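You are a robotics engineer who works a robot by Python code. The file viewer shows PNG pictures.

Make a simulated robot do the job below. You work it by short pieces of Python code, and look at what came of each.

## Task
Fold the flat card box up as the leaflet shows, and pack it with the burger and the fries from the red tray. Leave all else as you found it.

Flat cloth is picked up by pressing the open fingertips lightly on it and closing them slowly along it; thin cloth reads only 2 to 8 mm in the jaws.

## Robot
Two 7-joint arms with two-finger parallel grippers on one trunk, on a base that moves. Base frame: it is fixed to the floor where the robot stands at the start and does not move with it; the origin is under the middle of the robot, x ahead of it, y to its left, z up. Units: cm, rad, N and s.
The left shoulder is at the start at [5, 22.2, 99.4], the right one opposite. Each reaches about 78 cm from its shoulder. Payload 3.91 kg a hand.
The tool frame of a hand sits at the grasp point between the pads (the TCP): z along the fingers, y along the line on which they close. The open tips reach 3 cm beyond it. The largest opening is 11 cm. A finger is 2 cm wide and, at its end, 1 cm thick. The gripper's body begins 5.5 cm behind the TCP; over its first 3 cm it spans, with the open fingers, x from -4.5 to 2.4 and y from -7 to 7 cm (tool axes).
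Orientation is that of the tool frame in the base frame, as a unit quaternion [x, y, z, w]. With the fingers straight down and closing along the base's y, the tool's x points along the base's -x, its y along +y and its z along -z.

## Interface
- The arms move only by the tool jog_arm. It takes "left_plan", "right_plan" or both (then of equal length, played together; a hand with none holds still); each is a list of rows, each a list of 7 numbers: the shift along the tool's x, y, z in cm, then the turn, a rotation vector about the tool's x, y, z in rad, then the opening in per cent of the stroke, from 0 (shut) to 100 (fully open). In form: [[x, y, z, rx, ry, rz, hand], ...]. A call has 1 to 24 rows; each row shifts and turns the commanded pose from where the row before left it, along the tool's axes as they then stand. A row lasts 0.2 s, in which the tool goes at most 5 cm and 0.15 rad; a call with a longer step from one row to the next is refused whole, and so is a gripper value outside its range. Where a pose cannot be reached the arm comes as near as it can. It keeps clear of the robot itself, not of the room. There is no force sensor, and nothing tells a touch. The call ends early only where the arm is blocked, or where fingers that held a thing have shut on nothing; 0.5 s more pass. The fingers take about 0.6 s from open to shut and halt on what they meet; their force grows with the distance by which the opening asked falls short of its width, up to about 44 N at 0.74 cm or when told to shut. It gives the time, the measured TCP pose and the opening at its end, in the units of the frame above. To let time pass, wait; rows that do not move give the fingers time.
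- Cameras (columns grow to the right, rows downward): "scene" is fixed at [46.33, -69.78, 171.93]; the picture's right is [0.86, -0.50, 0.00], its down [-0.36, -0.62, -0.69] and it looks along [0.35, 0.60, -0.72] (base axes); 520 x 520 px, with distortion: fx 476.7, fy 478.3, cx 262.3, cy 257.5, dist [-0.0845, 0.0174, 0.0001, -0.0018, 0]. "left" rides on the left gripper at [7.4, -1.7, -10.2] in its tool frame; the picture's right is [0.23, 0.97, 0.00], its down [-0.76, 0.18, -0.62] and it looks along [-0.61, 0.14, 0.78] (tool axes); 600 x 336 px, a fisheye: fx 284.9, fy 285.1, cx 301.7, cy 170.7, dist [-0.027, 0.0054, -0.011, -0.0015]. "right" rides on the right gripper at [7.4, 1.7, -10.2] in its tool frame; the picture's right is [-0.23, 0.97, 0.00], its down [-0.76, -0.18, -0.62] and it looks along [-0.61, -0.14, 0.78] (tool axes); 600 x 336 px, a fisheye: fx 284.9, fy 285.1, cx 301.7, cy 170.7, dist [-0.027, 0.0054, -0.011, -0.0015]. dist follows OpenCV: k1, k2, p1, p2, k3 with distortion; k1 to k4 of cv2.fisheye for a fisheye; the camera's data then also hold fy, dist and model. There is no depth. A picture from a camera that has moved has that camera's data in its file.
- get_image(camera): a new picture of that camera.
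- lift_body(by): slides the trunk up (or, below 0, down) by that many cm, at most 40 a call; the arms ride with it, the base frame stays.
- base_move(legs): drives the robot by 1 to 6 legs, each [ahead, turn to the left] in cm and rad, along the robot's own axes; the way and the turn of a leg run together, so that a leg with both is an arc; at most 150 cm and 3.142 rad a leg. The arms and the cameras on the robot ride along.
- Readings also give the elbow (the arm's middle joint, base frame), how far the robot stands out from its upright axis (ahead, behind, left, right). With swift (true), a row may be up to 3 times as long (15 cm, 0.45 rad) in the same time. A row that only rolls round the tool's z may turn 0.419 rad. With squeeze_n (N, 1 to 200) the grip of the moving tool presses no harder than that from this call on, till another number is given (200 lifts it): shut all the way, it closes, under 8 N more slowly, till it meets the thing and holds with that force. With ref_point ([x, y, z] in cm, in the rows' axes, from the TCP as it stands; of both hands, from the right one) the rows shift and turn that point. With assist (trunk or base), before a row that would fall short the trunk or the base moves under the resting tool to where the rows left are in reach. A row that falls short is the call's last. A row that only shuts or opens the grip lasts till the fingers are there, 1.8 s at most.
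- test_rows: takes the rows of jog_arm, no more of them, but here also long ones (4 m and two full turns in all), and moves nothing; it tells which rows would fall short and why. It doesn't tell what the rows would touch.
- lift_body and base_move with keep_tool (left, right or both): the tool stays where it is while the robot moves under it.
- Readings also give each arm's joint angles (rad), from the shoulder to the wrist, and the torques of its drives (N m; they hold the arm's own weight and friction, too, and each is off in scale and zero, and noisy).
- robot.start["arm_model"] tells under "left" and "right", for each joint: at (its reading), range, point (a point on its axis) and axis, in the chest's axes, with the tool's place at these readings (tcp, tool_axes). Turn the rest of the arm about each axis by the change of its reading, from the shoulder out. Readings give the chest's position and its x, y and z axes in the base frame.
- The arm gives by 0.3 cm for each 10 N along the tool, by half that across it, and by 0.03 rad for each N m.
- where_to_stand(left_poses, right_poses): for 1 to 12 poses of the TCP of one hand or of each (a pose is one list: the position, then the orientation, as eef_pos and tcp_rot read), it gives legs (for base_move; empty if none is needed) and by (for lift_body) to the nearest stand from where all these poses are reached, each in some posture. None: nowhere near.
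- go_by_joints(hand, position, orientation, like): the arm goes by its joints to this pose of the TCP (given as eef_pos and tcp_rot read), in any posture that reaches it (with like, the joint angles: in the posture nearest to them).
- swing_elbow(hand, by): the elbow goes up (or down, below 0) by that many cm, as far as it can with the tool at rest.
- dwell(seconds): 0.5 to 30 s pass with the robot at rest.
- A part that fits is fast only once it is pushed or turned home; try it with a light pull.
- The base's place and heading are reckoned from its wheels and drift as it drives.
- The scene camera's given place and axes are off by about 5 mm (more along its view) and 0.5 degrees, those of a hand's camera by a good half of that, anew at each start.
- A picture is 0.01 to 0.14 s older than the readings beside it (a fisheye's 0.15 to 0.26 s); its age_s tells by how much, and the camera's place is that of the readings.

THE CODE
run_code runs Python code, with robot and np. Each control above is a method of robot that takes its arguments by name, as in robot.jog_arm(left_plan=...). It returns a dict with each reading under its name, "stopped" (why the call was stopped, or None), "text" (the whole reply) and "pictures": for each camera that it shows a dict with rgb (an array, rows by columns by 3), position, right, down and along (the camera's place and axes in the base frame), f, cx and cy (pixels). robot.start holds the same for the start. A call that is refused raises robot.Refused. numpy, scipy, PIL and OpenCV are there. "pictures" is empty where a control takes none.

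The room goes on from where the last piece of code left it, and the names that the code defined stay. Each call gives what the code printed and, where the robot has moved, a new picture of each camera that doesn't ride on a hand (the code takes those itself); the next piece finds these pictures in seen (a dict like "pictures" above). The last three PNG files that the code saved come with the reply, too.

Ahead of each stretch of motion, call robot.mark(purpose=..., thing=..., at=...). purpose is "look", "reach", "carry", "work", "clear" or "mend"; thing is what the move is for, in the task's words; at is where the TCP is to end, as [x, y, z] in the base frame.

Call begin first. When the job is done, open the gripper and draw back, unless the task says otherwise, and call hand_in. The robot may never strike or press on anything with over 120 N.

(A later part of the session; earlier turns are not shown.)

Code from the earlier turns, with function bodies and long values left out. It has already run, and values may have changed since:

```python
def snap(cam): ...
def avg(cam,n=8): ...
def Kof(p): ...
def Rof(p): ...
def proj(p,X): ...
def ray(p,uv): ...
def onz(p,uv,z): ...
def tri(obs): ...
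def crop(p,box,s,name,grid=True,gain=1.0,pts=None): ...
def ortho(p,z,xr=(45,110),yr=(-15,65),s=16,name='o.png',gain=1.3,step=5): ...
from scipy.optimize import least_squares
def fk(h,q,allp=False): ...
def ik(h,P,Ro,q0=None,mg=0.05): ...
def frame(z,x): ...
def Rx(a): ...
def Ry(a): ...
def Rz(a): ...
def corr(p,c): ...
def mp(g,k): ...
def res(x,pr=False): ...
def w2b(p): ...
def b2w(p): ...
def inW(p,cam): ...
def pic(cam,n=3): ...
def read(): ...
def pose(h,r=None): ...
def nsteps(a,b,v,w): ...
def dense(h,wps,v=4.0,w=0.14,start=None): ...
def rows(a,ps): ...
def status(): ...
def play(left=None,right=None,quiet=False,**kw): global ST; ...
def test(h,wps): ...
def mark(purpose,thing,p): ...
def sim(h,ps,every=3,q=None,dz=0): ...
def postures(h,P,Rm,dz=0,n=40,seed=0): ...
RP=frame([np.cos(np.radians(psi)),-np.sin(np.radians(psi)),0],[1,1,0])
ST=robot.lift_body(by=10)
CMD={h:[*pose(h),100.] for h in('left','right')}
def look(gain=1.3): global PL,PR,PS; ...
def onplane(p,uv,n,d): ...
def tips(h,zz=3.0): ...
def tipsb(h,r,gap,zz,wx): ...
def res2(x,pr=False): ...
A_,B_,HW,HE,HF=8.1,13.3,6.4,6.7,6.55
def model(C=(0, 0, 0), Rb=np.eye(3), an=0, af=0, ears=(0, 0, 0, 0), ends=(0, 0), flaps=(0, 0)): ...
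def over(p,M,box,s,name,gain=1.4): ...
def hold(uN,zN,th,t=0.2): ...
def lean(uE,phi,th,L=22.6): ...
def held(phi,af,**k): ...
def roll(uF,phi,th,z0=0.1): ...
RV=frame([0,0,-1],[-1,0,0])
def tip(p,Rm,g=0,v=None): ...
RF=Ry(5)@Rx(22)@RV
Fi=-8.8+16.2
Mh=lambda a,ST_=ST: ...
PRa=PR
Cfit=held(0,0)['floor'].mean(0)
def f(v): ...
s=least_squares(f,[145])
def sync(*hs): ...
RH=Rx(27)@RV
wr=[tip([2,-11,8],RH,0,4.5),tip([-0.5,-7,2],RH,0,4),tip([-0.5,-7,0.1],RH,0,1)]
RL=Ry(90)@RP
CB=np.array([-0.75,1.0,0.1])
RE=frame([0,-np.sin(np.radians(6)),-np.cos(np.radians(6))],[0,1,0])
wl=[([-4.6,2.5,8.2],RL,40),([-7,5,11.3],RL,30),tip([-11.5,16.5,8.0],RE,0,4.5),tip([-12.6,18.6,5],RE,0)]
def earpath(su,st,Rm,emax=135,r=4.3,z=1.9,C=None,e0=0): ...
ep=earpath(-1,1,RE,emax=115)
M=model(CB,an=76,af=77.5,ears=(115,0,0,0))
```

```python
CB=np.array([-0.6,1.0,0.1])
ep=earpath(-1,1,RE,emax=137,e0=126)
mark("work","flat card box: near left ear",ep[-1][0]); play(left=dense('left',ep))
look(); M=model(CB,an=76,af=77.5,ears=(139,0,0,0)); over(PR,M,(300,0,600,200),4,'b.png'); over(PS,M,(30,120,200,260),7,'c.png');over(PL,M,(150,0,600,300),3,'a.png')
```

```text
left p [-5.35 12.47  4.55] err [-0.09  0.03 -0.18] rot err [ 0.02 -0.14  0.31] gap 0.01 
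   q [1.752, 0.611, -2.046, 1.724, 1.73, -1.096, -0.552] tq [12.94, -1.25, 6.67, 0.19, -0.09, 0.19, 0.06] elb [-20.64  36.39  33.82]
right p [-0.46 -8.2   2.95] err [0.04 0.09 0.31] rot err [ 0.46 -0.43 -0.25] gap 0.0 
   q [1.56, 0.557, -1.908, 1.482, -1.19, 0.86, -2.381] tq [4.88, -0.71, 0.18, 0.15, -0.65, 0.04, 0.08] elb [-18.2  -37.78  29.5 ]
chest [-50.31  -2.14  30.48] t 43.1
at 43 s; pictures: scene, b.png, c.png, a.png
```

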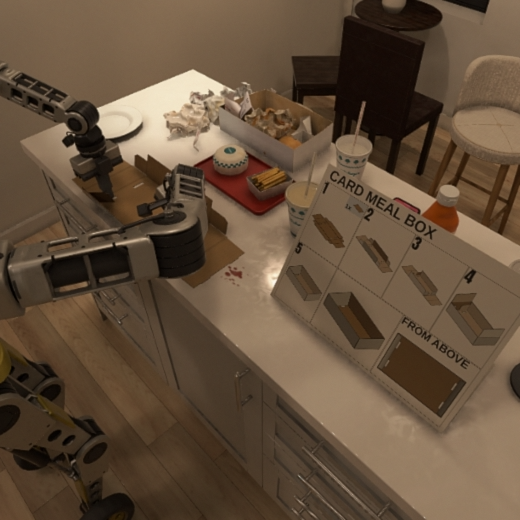

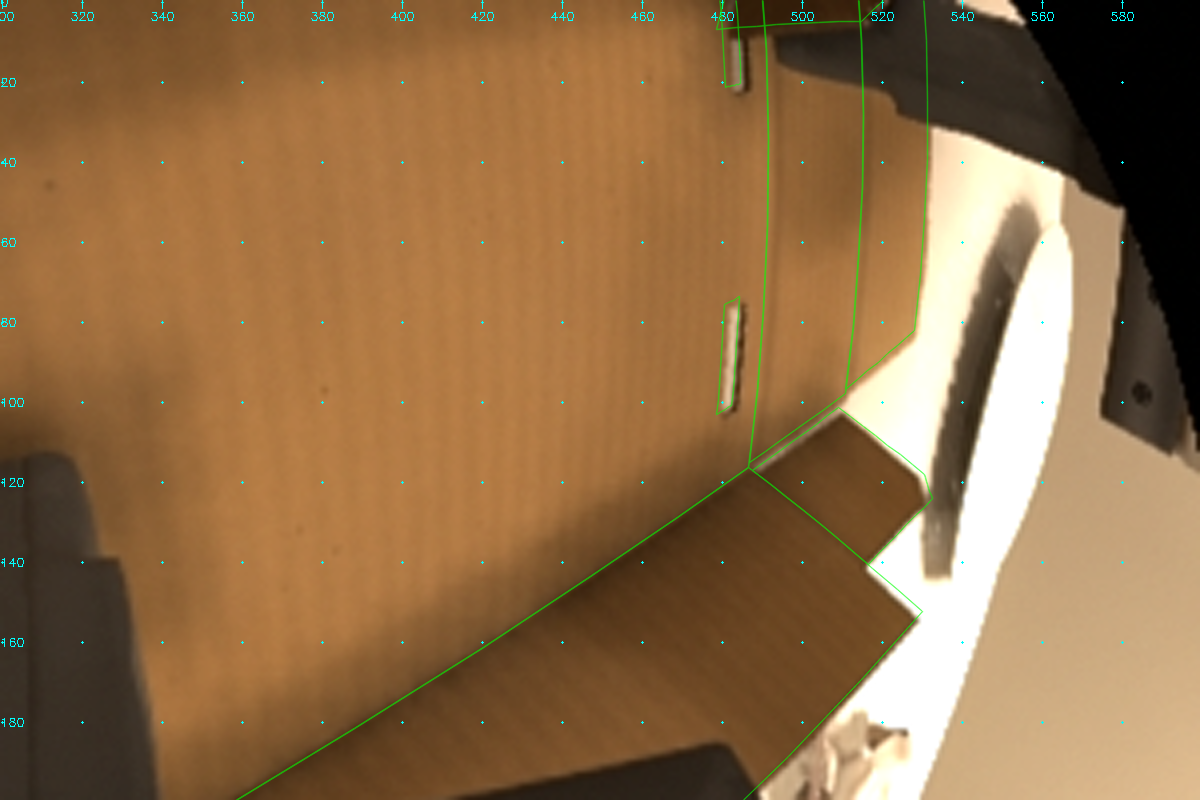

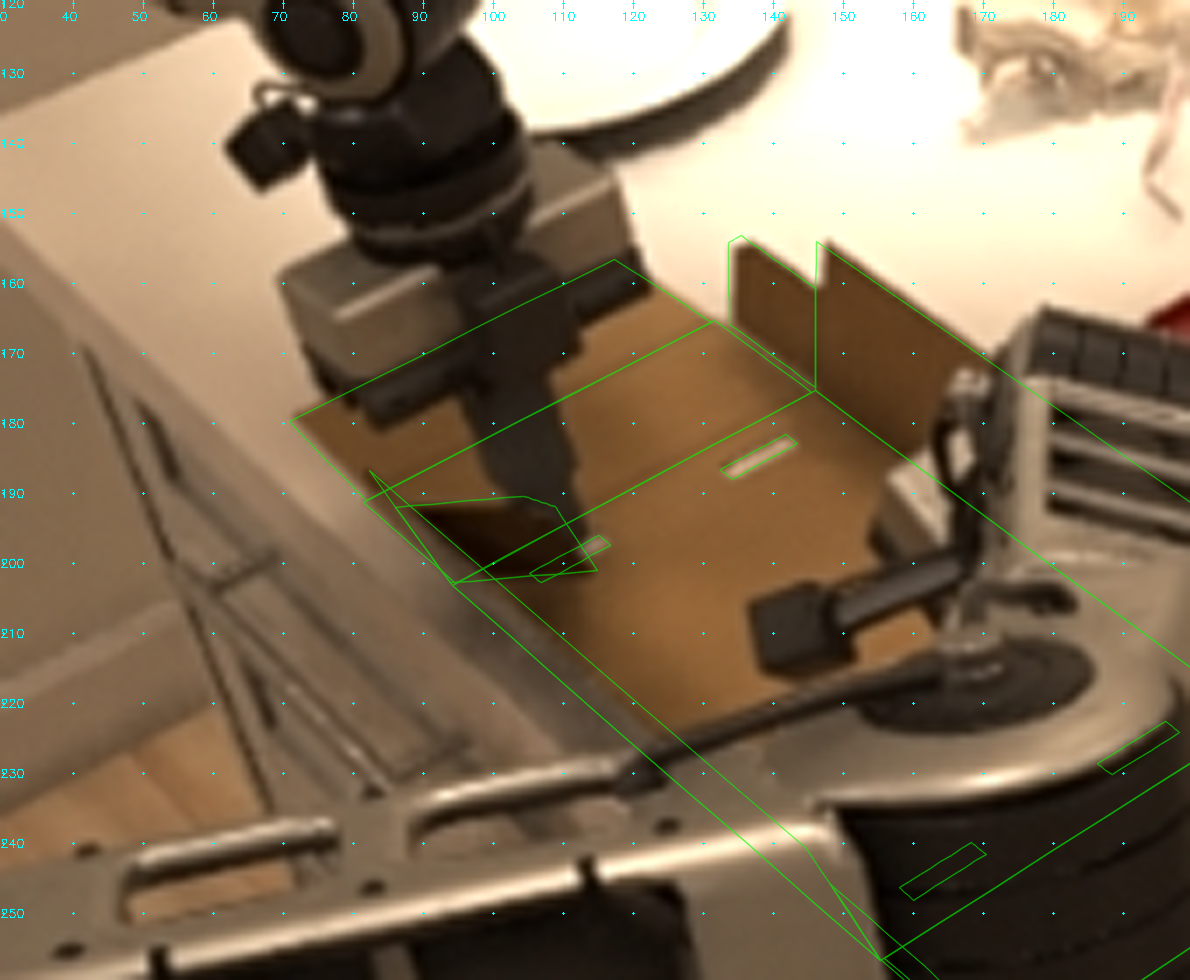

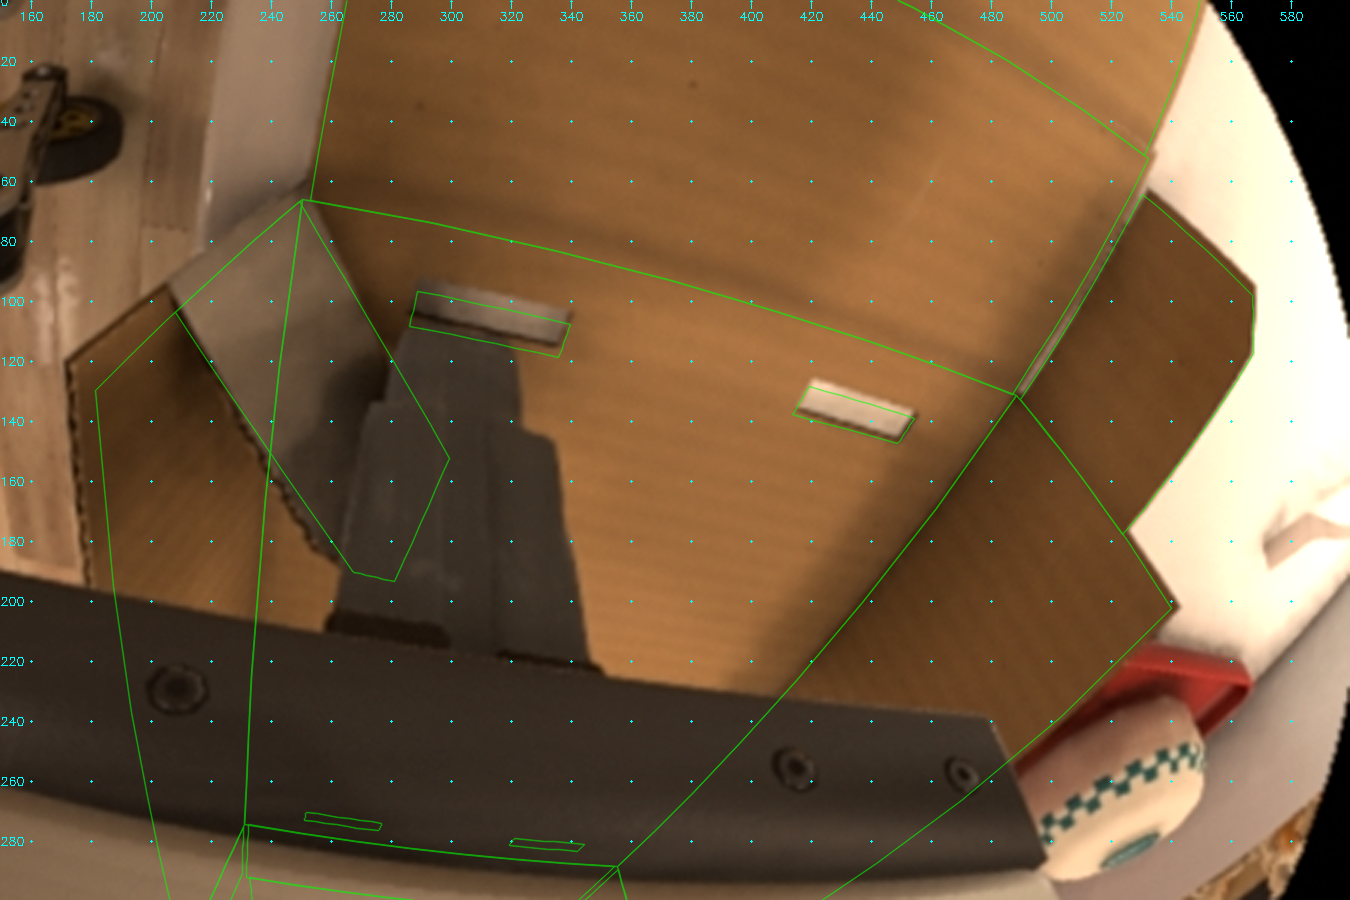

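```python
ep=earpath(1,1,RE,emax=139)
wl=[tip([-2,14.5,3.5],RE),tip([4.5,17.8,6.5],RE),tip([10.6,18.6,6.3],RE),tip([10.9,18.6,2.0],RE)]
mark("work","flat card box: far left ear",ep[-1][0]); play(left=dense('left',wl+ep))
PLa=pic('left',1)
wl=[tip([1,14,4],RE),tip([-1,12,8.5],RE,15)]
mark("reach","flat card box: near long side",[-9,2,6]); play(left=dense('left',wl))
look(); M=model(CB,an=77,af=77.5,ears=(72,0,72,0)); over(PLa,model(CB,an=77,af=77.5,ears=(72,0,140,0)),(50,0,500,300),3,'b.png'); over(PS,M,(30,120,200,260),7,'c.png');over(PL,M,(100,0,550,300),3,'a.png')
```

```text
left p [ 4.04 12.07  4.43] err [-0.1  -0.23 -0.3 ] rot err [0.04 0.02 0.3 ] gap 0.01 
   q [1.662, 0.401, -1.99, 1.203, 1.881, -1.178, -0.867] tq [14.32, -0.35, 6.02, -0.75, -0.25, 0.21, 0.02] elb [-17.57  30.87  32.07]
right p [-0.46 -8.19  2.95] err [0.04 0.1  0.31] rot err [ 0.46 -0.43 -0.25] gap 0.0 
   q [1.564, 0.559, -1.908, 1.484, -1.19, 0.862, -2.379] tq [4.72, -0.81, 0.03, 0.19, -0.58, -0.01, 0.05] elb [-17.88 -37.72  29.35]
chest [-50.18  -2.12  30.3 ] t 47.0
left p [-1.26 12.38 11.15] err [-0.26  0.08 -0.18] rot err [-0.09 -0.37  0.32] gap 1.61 
   q [1.841, 0.555, -1.979, 1.541, 1.883, -1.237, -0.696] tq [13.02, -0.56, 6.47, -1.21, -0.03, -0.05, 0.01] elb [-20.55  34.99  36.39]
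right p [-0.45 -8.19  2.95] err [0.05 0.11 0.31] rot err [ 0.44 -0.57 -0.16] gap 0.0 
   q [1.562, 0.557, -1.908, 1.482, -1.19, 0.86, -2.381] tq [5.33, -0.32, 0.16, 0.63, -0.58, 0.22, 0.12] elb [-17.88 -37.72  29.35]
chest [-50.19  -2.12  30.31] t 48.2
at 48 s; pictures: scene, b.png, c.png, a.png
```

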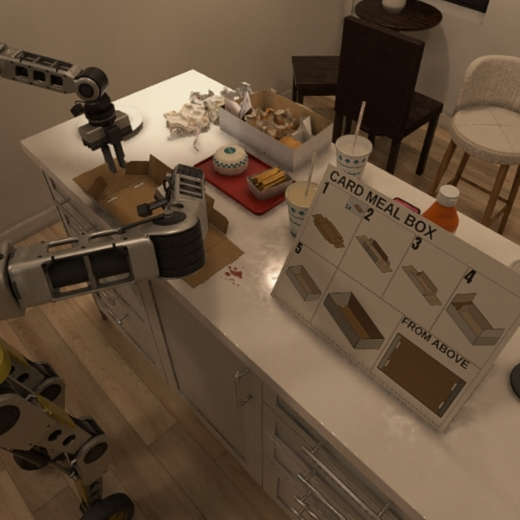

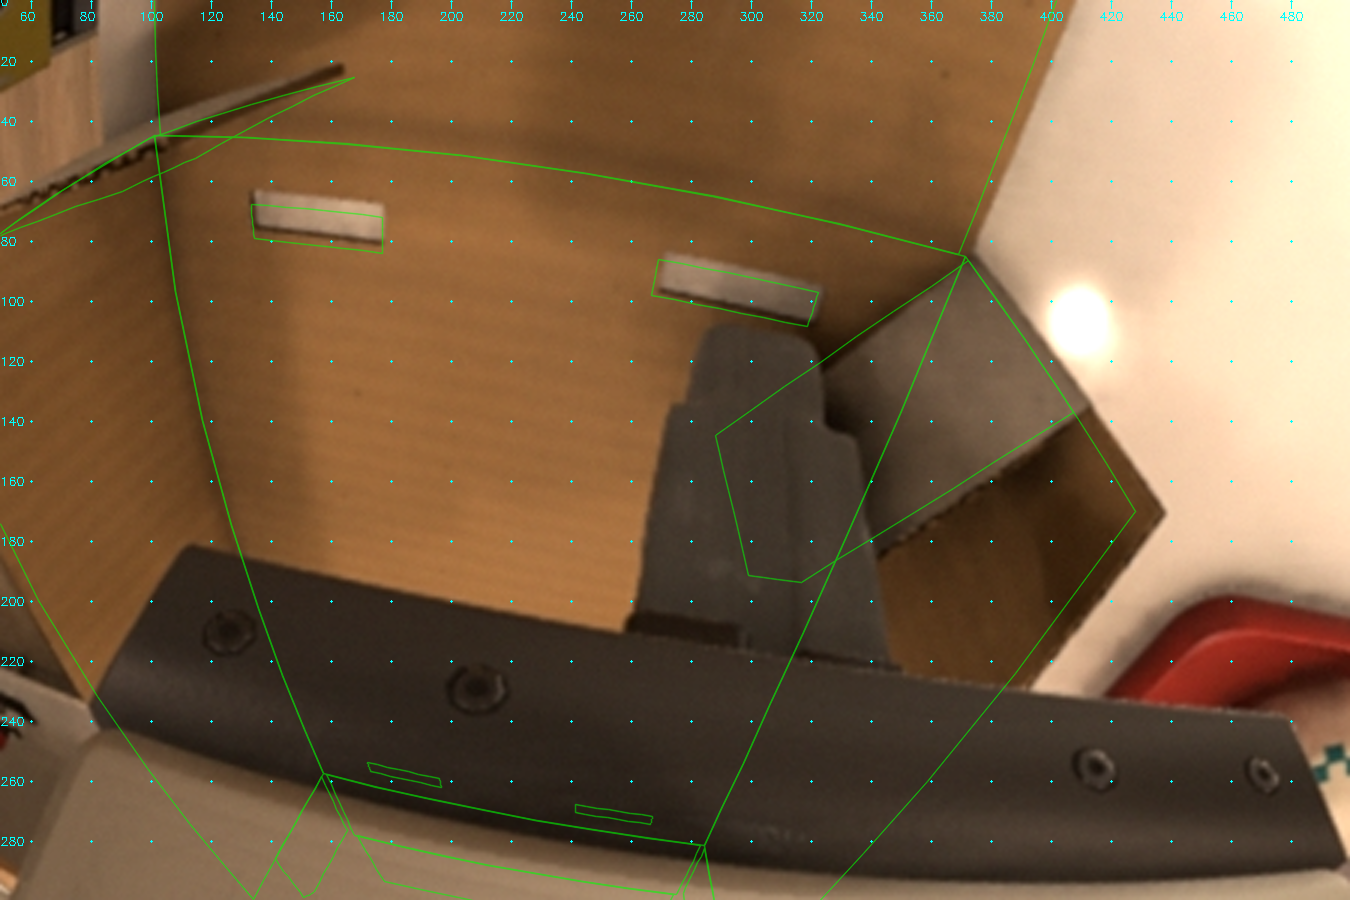

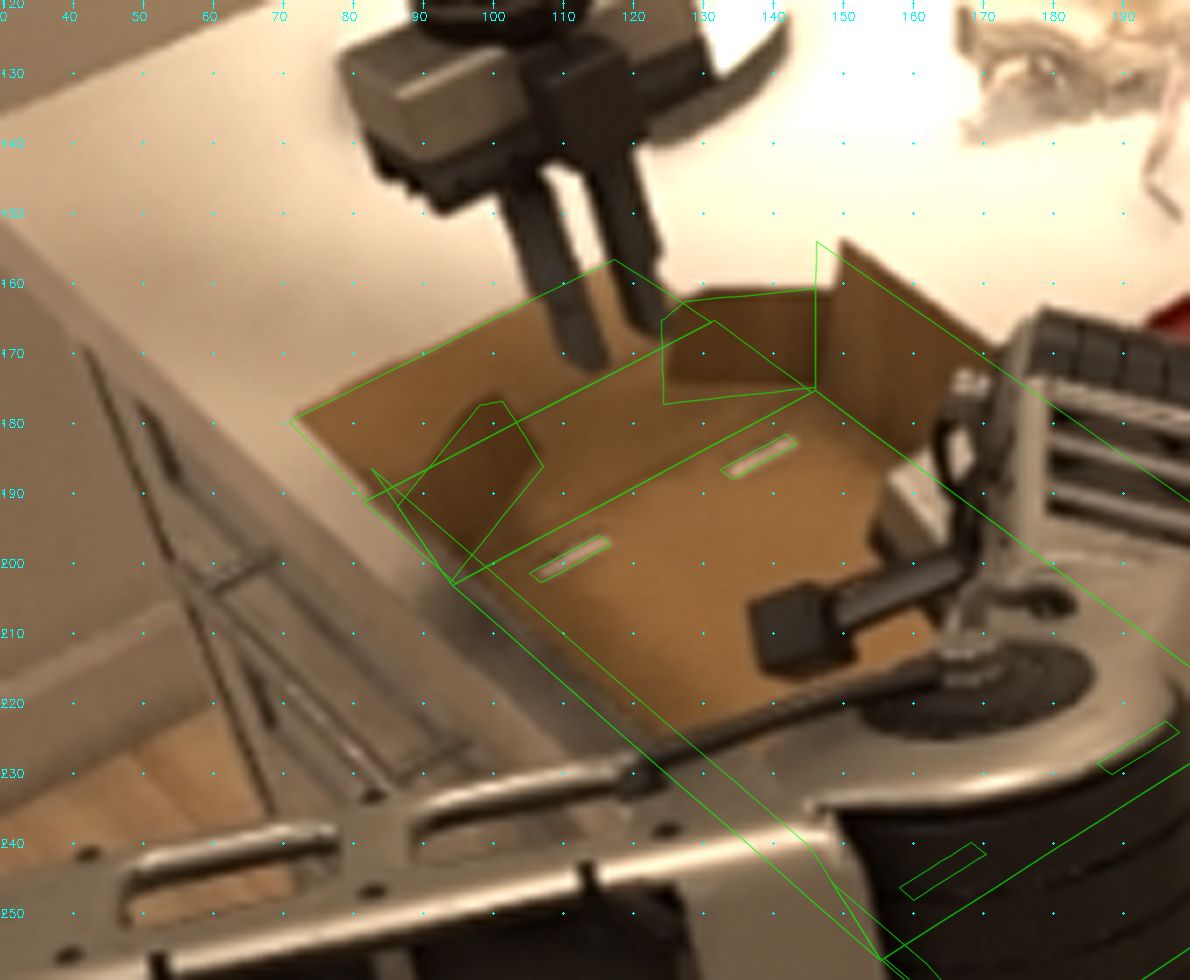

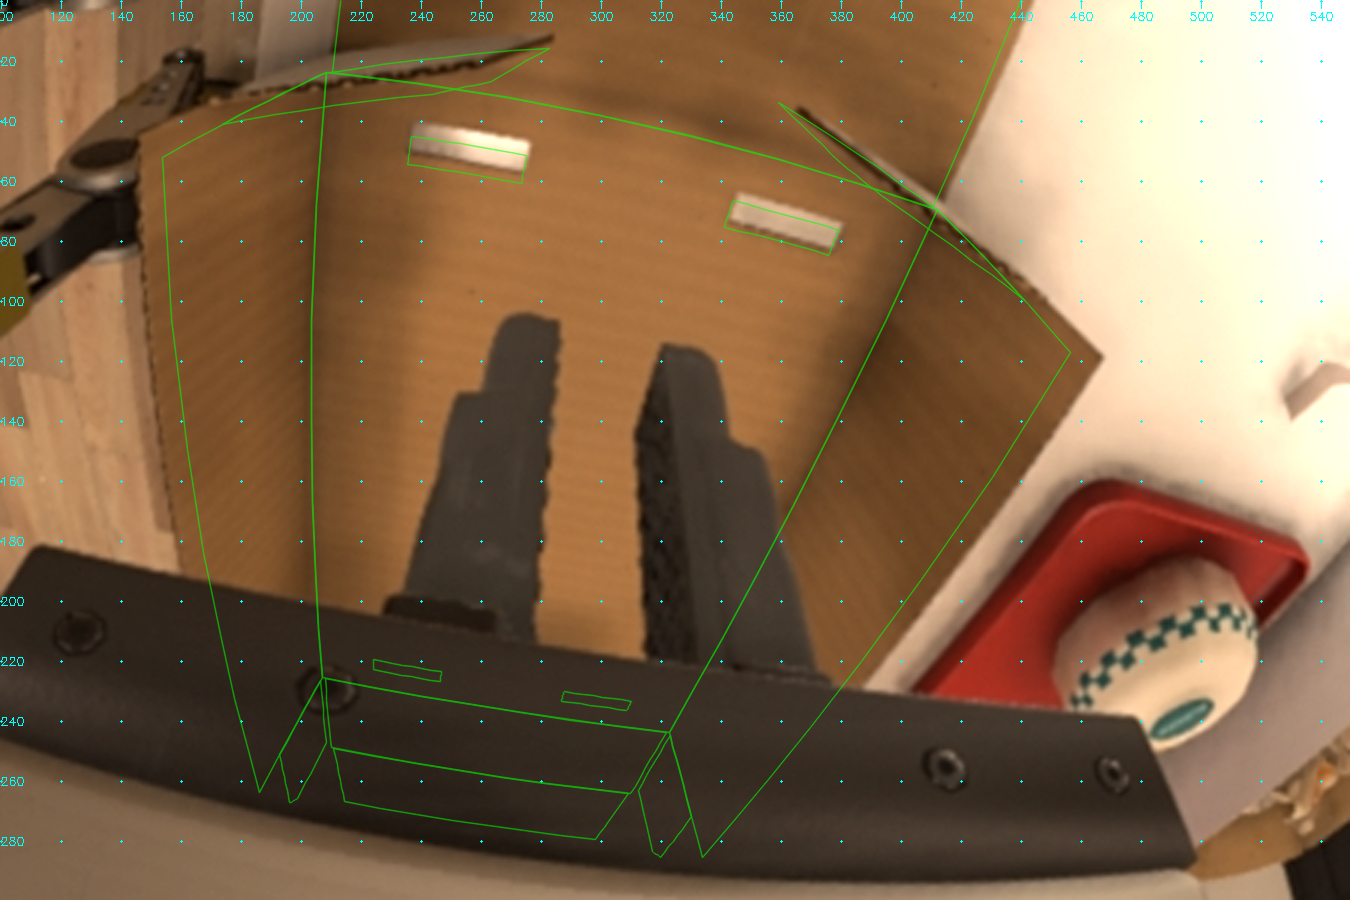

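```python
def fitbox(obs,v0,names,base=None):
    base=dict(base or {})
    def build(v):
        d=dict(u=CB[0],t=CB[1],z=0.1,yaw=0,rx=0,ry=0,an=75,af=75,e0=70,e1=70,e2=70,e3=70,wl=0,wr=0,pl=0,pr=0); d.update(base); d.update(zip(names,v))
        return model([d['u'],d['t'],d['z']],Rz(d['yaw'])@Rx(d['rx'])@Ry(d['ry']),d['an'],d['af'],(d['e0'],d['e1'],d['e2'],d['e3']),(d['wl'],d['wr']),(d['pl'],d['pr']))
    def f(v):
        M=build(v); return np.concatenate([proj(p,[M[k].mean(0) if i is None else M[k][i]])[0]-uv for p,k,i,uv in obs])
    s=least_squares(f,v0); print(dict(zip(names,np.round(s.x,2).tolist())),'rms %.2f'%np.sqrt(np.mean(s.fun**2))); return build(s.x)
M=fitbox([(PL,'sln',None,(256.5,49)),(PL,'slf',None,(361.5,73.5)),(PL,'n',2,(145.5,43.5)),(PL,'f',2,(467,118.5))],[-.6,1,0,75,75],['u','t','yaw','an','af'])
psi=20;RP=frame([np.cos(np.radians(psi)),-np.sin(np.radians(psi)),0],[1,1,0]); LG=5.3
CB=np.array([-0.65,1.1,0.1]); UN=CB[0]-A_; ZN=0.15
a=hold(UN,ZN,78,1.6); b=hold(UN,ZN,87,1.6)
wl=[(a[0]-a[1][:,2]*5.8+[0.8,0,0],a[1],36),(a[0],a[1],36,3),(b[0],b[1],12),b]
test('left',wl)
mark("reach","flat card box: near long side",b[0]); play(left=dense('left',wl))
look(); M=model(CB,an=87,af=73,ears=(70,0,70,0)); over(PR,M,(100,0,600,300),2.5,'b.png'); over(PS,M,(30,120,200,260),7,'c.png');over(PL,M,(100,0,550,300),3,'a.png')
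RER=Rx(8)@RV
test('right',[tip([-2,-9,8.5],RER),tip([10.8,-16.5,6.5],RER),tip([10.8,-16.5,2],RER),tip([4,-10,2],RER),tip([-12.5,-16.5,6.5],RER),tip([-12.5,-16.5,2],RER),tip([-5,-10,2],RER),tip([-2,-28,4],Rx(35)@RV),tip([-2,-25,1],Rx(42)@RV),tip([-2,-19,8.5],Rx(42)@RV),tip([-2,-13,10.5],Rx(35)@RV),tip([-2,-10,7],Rx(25)@RV),tip([-2,-11,1],RV)])
```

```text
{'u': -0.73, 't': 1.23, 'yaw': -1.03, 'an': 69.71, 'af': 67.3} rms 0.23
every row is in reach
left p [-9.02  1.48  5.31] err [ 0.01 -0.12 -0.13] rot err [-0.23  0.07  0.11] gap 0.1 
   q [1.716, 0.497, -1.997, 1.854, 1.66, -0.841, -0.309] tq [11.88, -0.42, 6.34, 1.42, 0.27, 0.18, 0.19] elb [-18.92  33.73  33.54]
right p [-0.35 -8.17  3.13] err [0.15 0.12 0.49] rot err [ 0.44 -0.57 -0.16] gap 0.0 
   q [1.56, 0.557, -1.908, 1.48, -1.19, 0.86, -2.381] tq [4.43, -0.6, -0.14, 0.36, -0.65, 0.17, 0.11] elb [-17.77 -37.91  29.45]
chest [-50.16  -1.96  30.45] t 50.7
every row is in reach
at 51 s; pictures: scene, b.png, c.png, a.png
```

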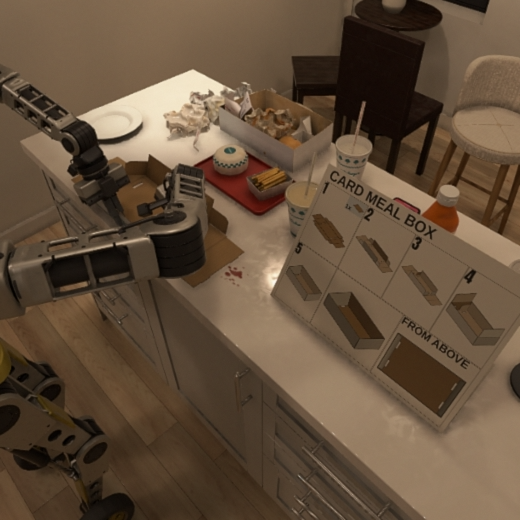

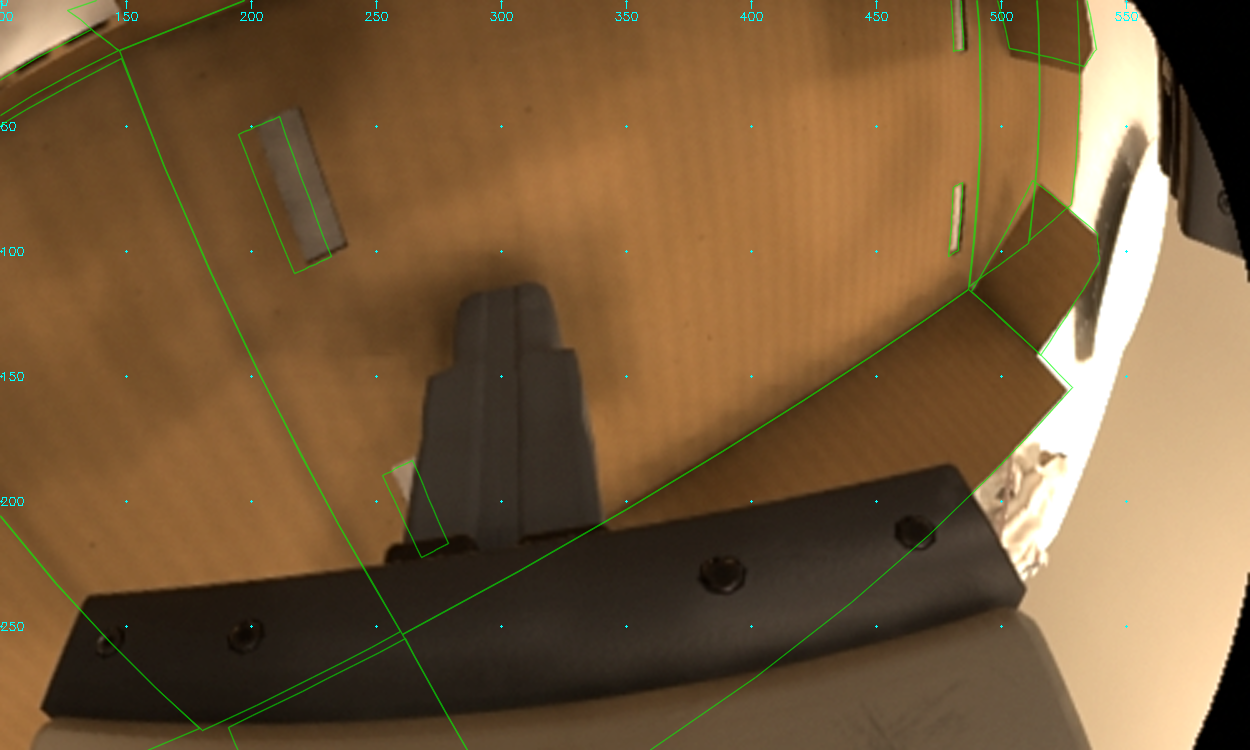

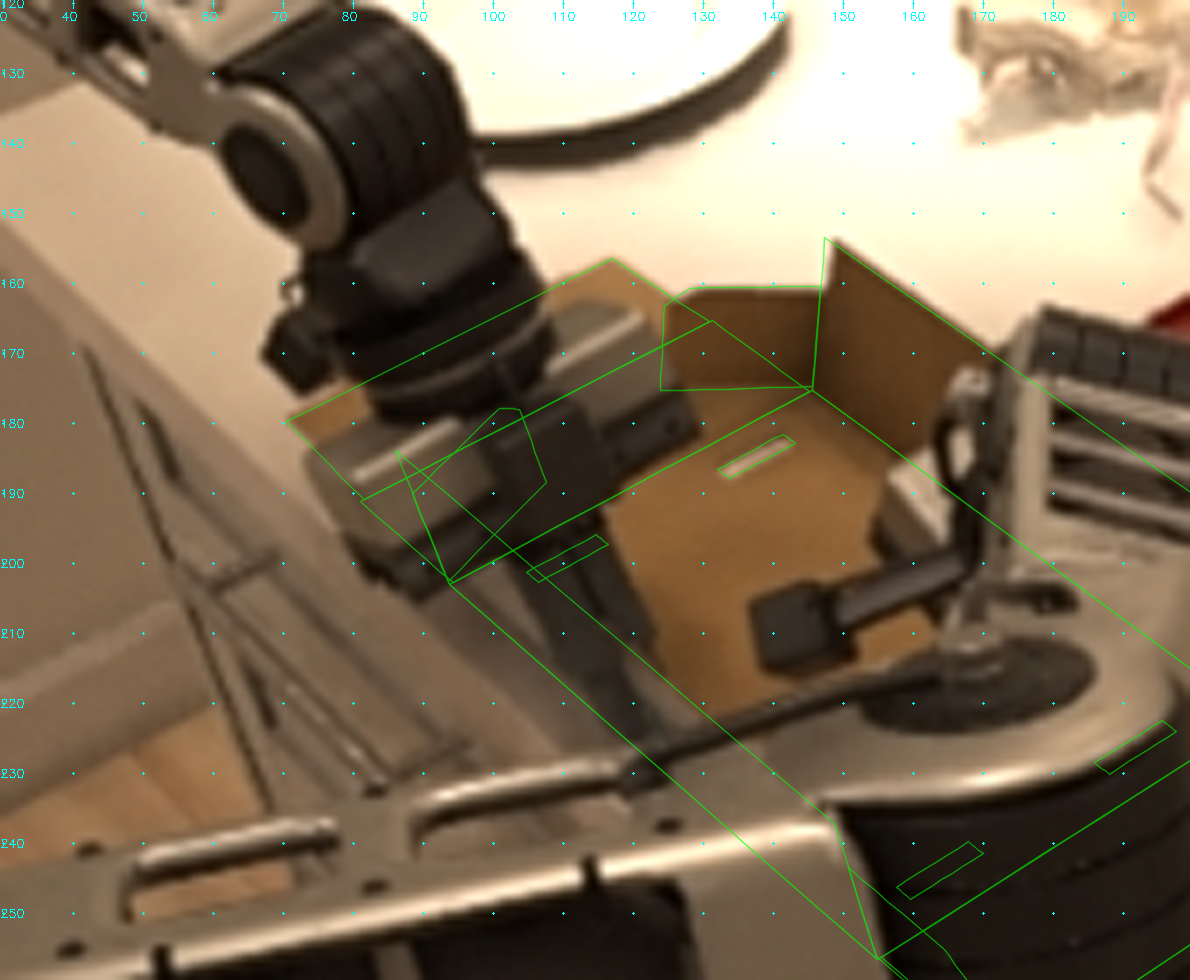

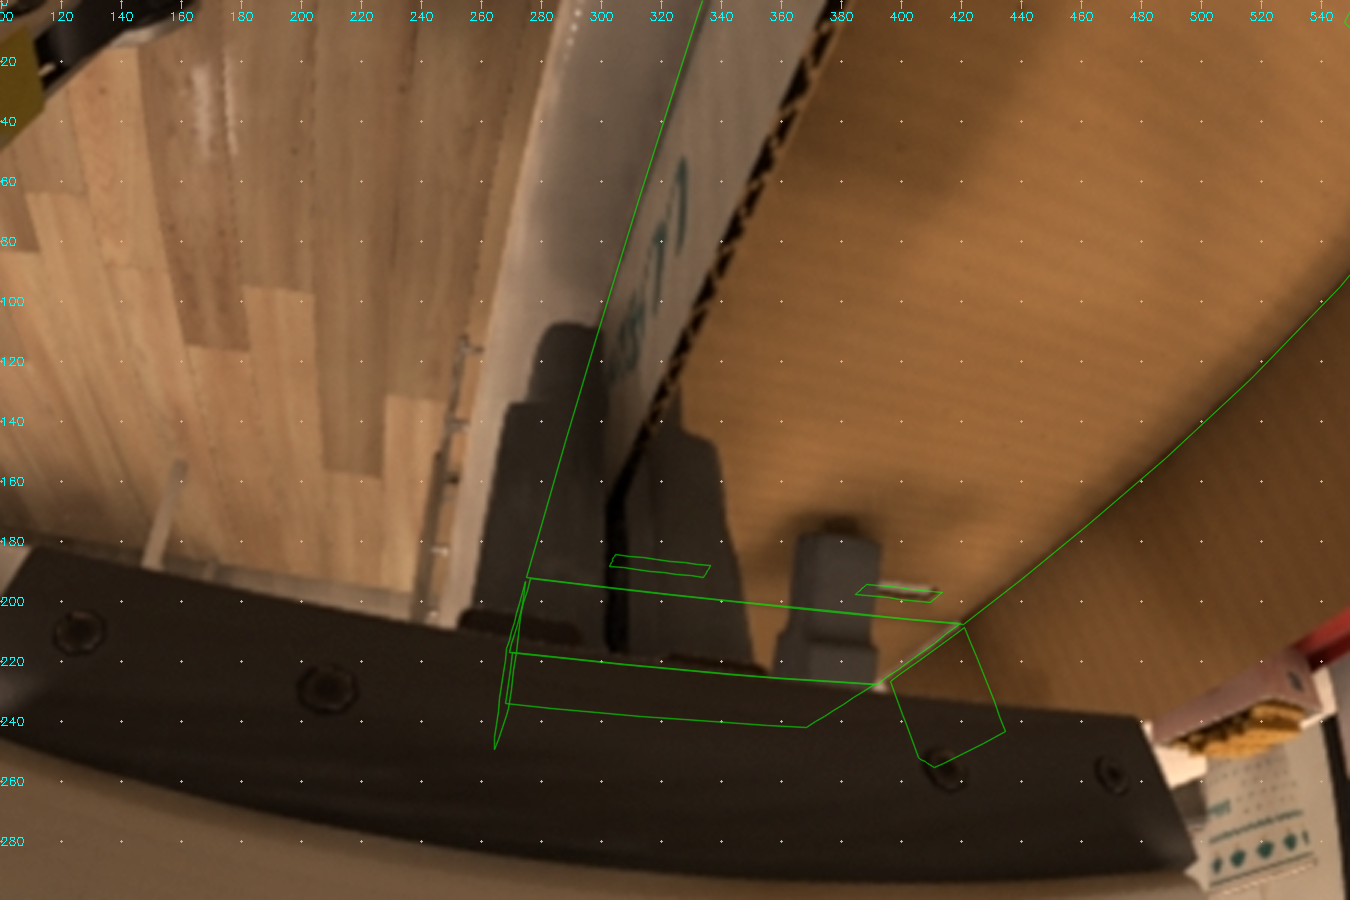

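```python
CB=np.array([-0.7,1.25,0.1])
RER=Rx(6)@RV
mark("reach","flat card box: near right ear",[-11.5,-16.4,4.8])
play(right=dense('right',[tip([-2,-11,5],Rx(20)@RV,0,3.5),tip([-5.5,-15.8,7],Rx(10)@RV,0,3.5),tip([-11,-16.4,6.3],RER)]))
sync('right')
ep=earpath(-1,-1,RER,emax=139,C=CB+[0.45,0,0])
mark("work","flat card box: near right ear",ep[-1][0]); play(right=dense('right',[tip([-11.2,-16.4,2],RER)]+ep))
PRa=pic('right',1)
ep=earpath(1,-1,RER,emax=134,C=CB+[0.05,0,0])
wl=[tip([-2,-12.4,3.5],RER),tip([4.5,-15.7,6.5],RER),tip([10.9,-16.4,6.3],RER),tip([11.1,-16.4,2.0],RER)]
test('right',wl+ep)
mark("work","flat card box: far right ear",ep[-1][0]); play(right=dense('right',wl+ep))
PLa=pic('left',1)
mark("clear","flat card box: far right ear",[0,-13,10]);play(right=dense('right',[tip([1.2,-11.8,4],RER),tip([1.5,-13.5,7.8],RER)]))
look(); M=model(CB,an=87,af=69,ears=(70,70,70,68)); over(PR,M,(100,0,600,300),2.5,'b.png'); over(PS,M,(60,120,280,300),5,'c.png');over(PL,M,(200,100,550,300),3,'a.png')
```

```text
left p [-9.02  1.52  5.31] err [ 0.01 -0.08 -0.13] rot err [-0.24  0.09  0.2 ] gap 0.1 
   q [1.717, 0.497, -1.997, 1.854, 1.662, -0.843, -0.305] tq [11.85, -0.02, 6.58, 0.47, -0.11, 0.31, 0.02] elb [-18.87  33.61  33.73]
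right p [-10.79 -16.49   8.68] err [ 0.21  0.21 -0.45] rot err [-0.08 -0.71 -0.44] gap 0.0 
   q [1.93, 0.763, -2.107, 2.035, -1.424, 1.107, -1.948] tq [9.07, -1.47, 4.78, 0.01, 0.15, 0.0, 0.05] elb [-22.79 -43.04  37.16]
chest [-50.15  -2.03  30.39] t 52.3
left p [-9.    1.52  5.31] err [ 0.03 -0.08 -0.13] rot err [-0.23  0.13  0.43] gap 0.1 
   q [1.719, 0.499, -1.997, 1.855, 1.662, -0.843, -0.304] tq [11.53, -0.83, 6.09, 0.53, -0.1, 0.21, 0.0] elb [-18.87  33.49  33.82]
right p [ -5.29 -10.07   4.6 ] err [-0.3  -0.03 -0.13] rot err [-0.07  0.29  0.29] gap 0.0 
   q [1.766, 0.476, -2.056, 1.693, -1.381, 1.068, -2.002] tq [11.85, 0.11, 4.69, 0.57, 0.11, -0.09, 0.1] elb [-17.61 -35.59  34.78]
chest [-50.14  -2.04  30.37] t 55.3
every row is in reach
left p [-9.03  1.52  5.31] err [-0.01 -0.08 -0.13] rot err [-0.29  0.36  0.31] gap 0.1 
   q [1.717, 0.497, -1.997, 1.854, 1.662, -0.843, -0.305] tq [11.5, -0.44, 5.94, -0.11, -0.24, 0.24, 0.03] elb [-18.93  33.38  33.52]
right p [  3.71 -10.22   4.55] err [-0.19  0.18 -0.18] rot err [-0.17  0.42  0.19] gap 0.0 
   q [1.672, 0.326, -2.002, 1.215, -1.25, 1.164, -2.328] tq [12.77, -0.4, 4.63, -0.65, 0.13, -0.13, 0.17] elb [-15.84 -31.3   32.4 ]
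chest [-49.93  -2.02  30.46] t 59.1
left p [-9.02  1.5   5.31] err [ 0.01 -0.1  -0.13] rot err [-0.29  0.36  0.31] gap 0.1 
   q [1.717, 0.497, -1.997, 1.854, 1.66, -0.843, -0.305] tq [11.58, -0.17, 6.11, 0.23, -0.22, 0.16, 0.0] elb [-18.93  33.38  33.52]
right p [  1.11 -13.72  10.4 ] err [-0.39  0.07 -0.23] rot err [-0.06  0.41  0.19] gap 0.0 
   q [1.81, 0.496, -1.979, 1.435, -1.239, 1.239, -2.283] tq [12.17, -1.01, 5.11, -0.68, 0.18, -0.01, 0.04] elb [-17.78 -36.27  36.28]
chest [-49.92  -2.04  30.46] t 60.2
at 60 s; pictures: scene, b.png, c.png, a.png
```

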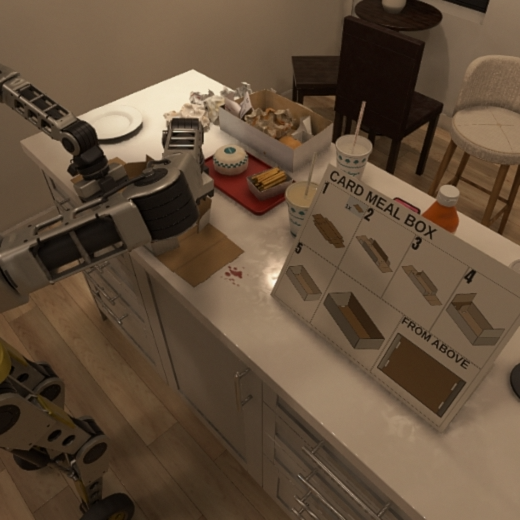

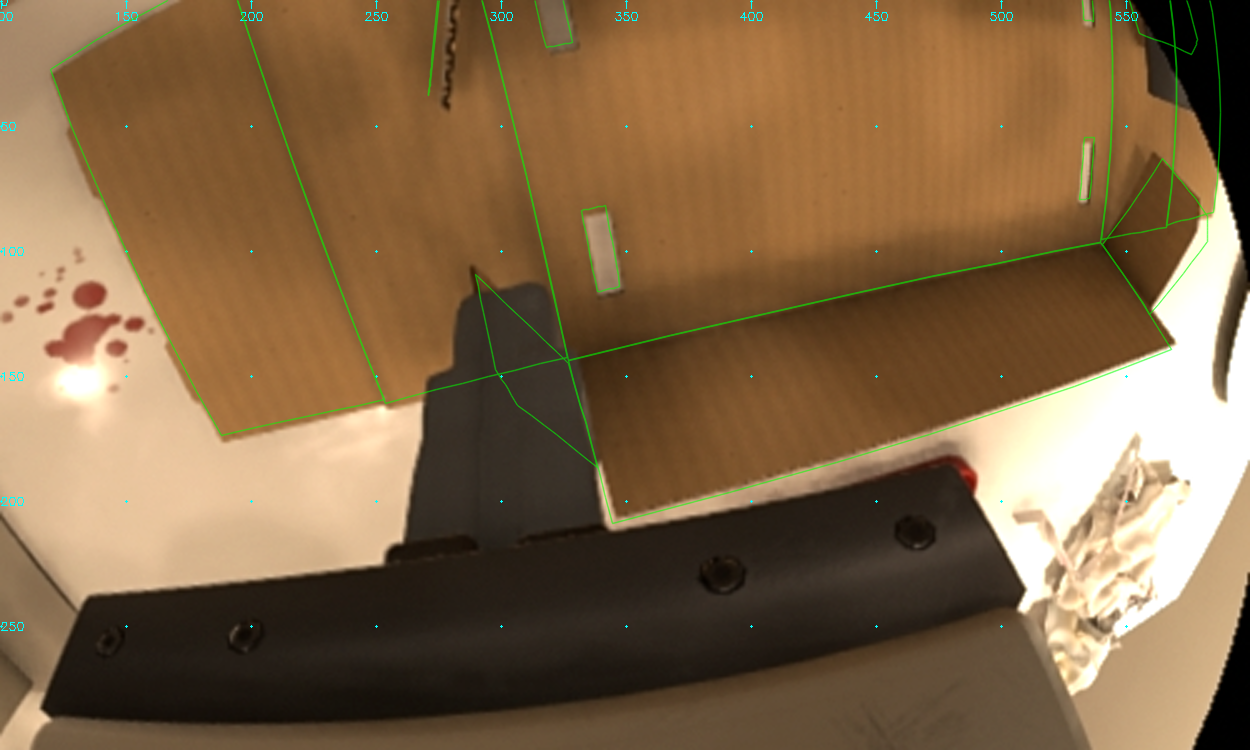

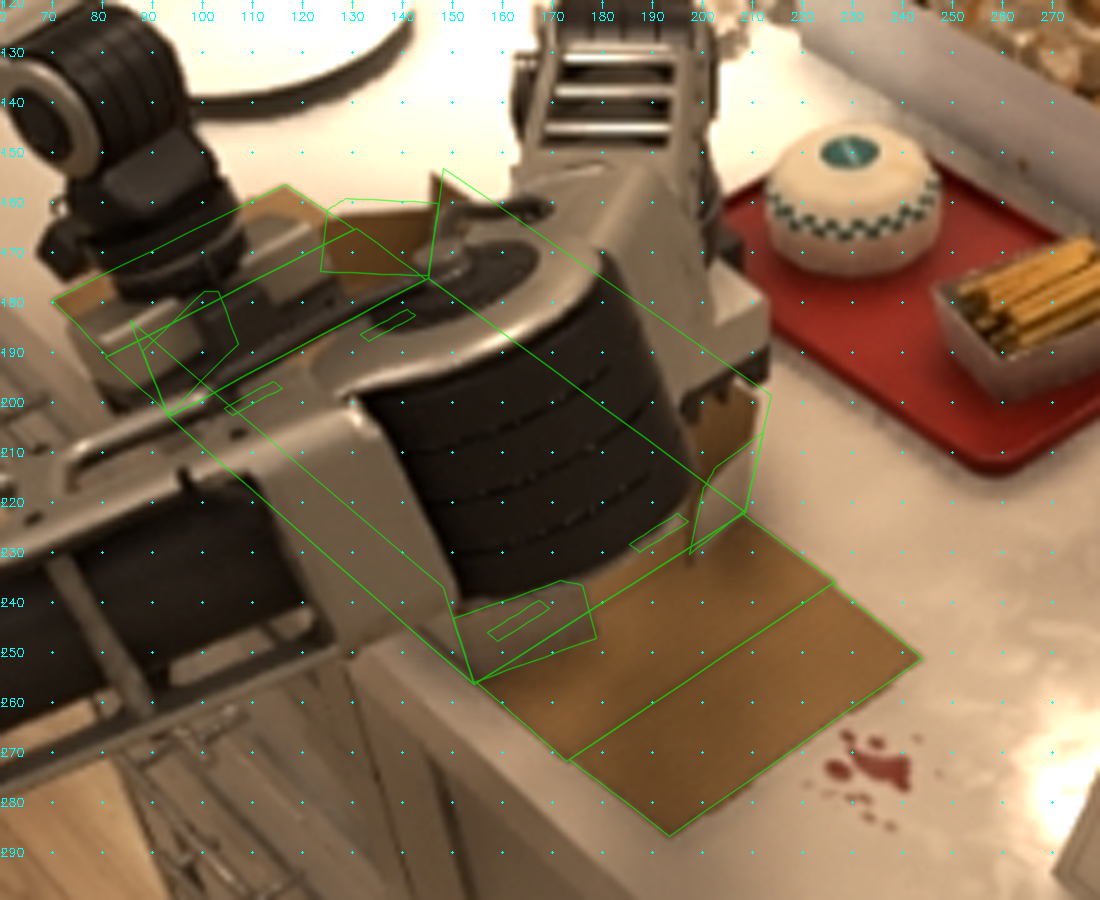

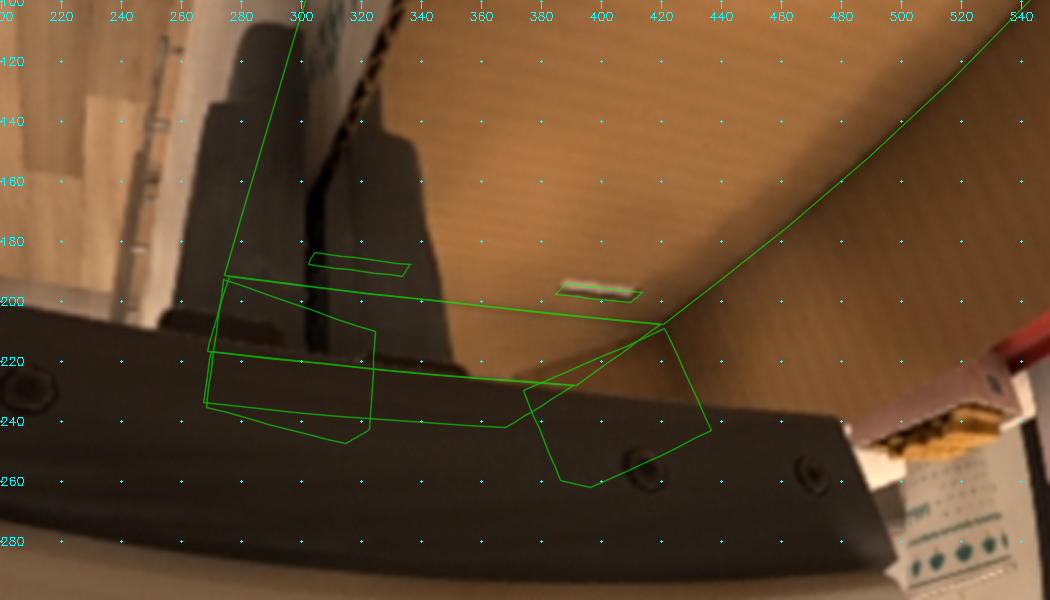

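```python
sync('right')
def tiltw(w,ang,tp,dz=0):
    piv=np.array([0,tp,0.1]); return (piv+Rx(ang)@(np.array(w[0])-piv)+[0,0,dz],Rx(ang)@w[1],w[2])
b72=hold(UN,ZN+0.1,73,1.6)
wl=[tiltw(b72,-5.8,14.55,0.1)]
wr=[tip([-1,-22,8],Rx(25)@RV),tip([-2.7,-28,6.5],Rx(40)@RV),tip([-3,-27.6,1.9],Rx(48)@RV)]
test('right',wr+[tip([-3,-24.5,1.7],Rx(48)@RV),tip([-3,-21.5,7],Rx(48)@RV)]);test('left',wl)
```

```text
every row is in reach
every row is in reach
at 60 s; pictures: scene
```

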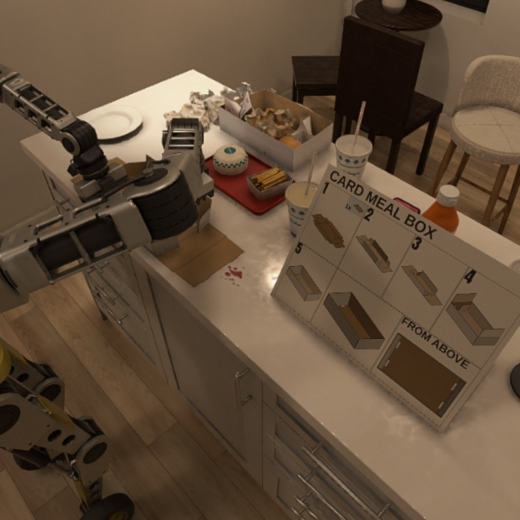

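```python
mark("reach","flat card box: right end wall",wr[-1][0])
play(left=dense('left',wl,v=0.4),right=dense('right',wr))
c=tiltw((CB,np.eye(3),0),-5.8,14.55,0.1)
look(); M=model(c[0],c[1],an=73,af=75,ears=(70,70,70,68)); over(PR,M,(100,0,600,300),2.5,'b.png'); over(PS,M,(60,120,300,330),5,'c.png');over(PL,M,(200,100,550,300),3,'a.png')
```

```text
left p [-10.54   2.09   6.51] err [-0.24 -0.1  -0.19] rot err [-0.06  0.14  0.15] gap 0.1 
   q [1.763, 0.609, -2.054, 2.11, 1.171, -0.71, 0.059] tq [11.39, -0.24, 7.05, 0.75, -0.49, 0.36, 0.1] elb [-20.84  36.3   34.2 ]
right p [ -2.74 -29.59   3.73] err [ 0.26  0.12 -0.08] rot err [ 0.01 -0.09 -0.06] gap 0.0 
   q [0.684, 0.956, -0.665, 1.354, -1.22, 1.433, -3.007] tq [8.79, 6.33, 4.77, 3.12, 0.76, -0.1, 0.11] elb [-31.63 -47.21  17.15]
chest [-50.06  -2.14  30.37] t 63.1
at 63 s; pictures: scene, b.png, c.png, a.png
```

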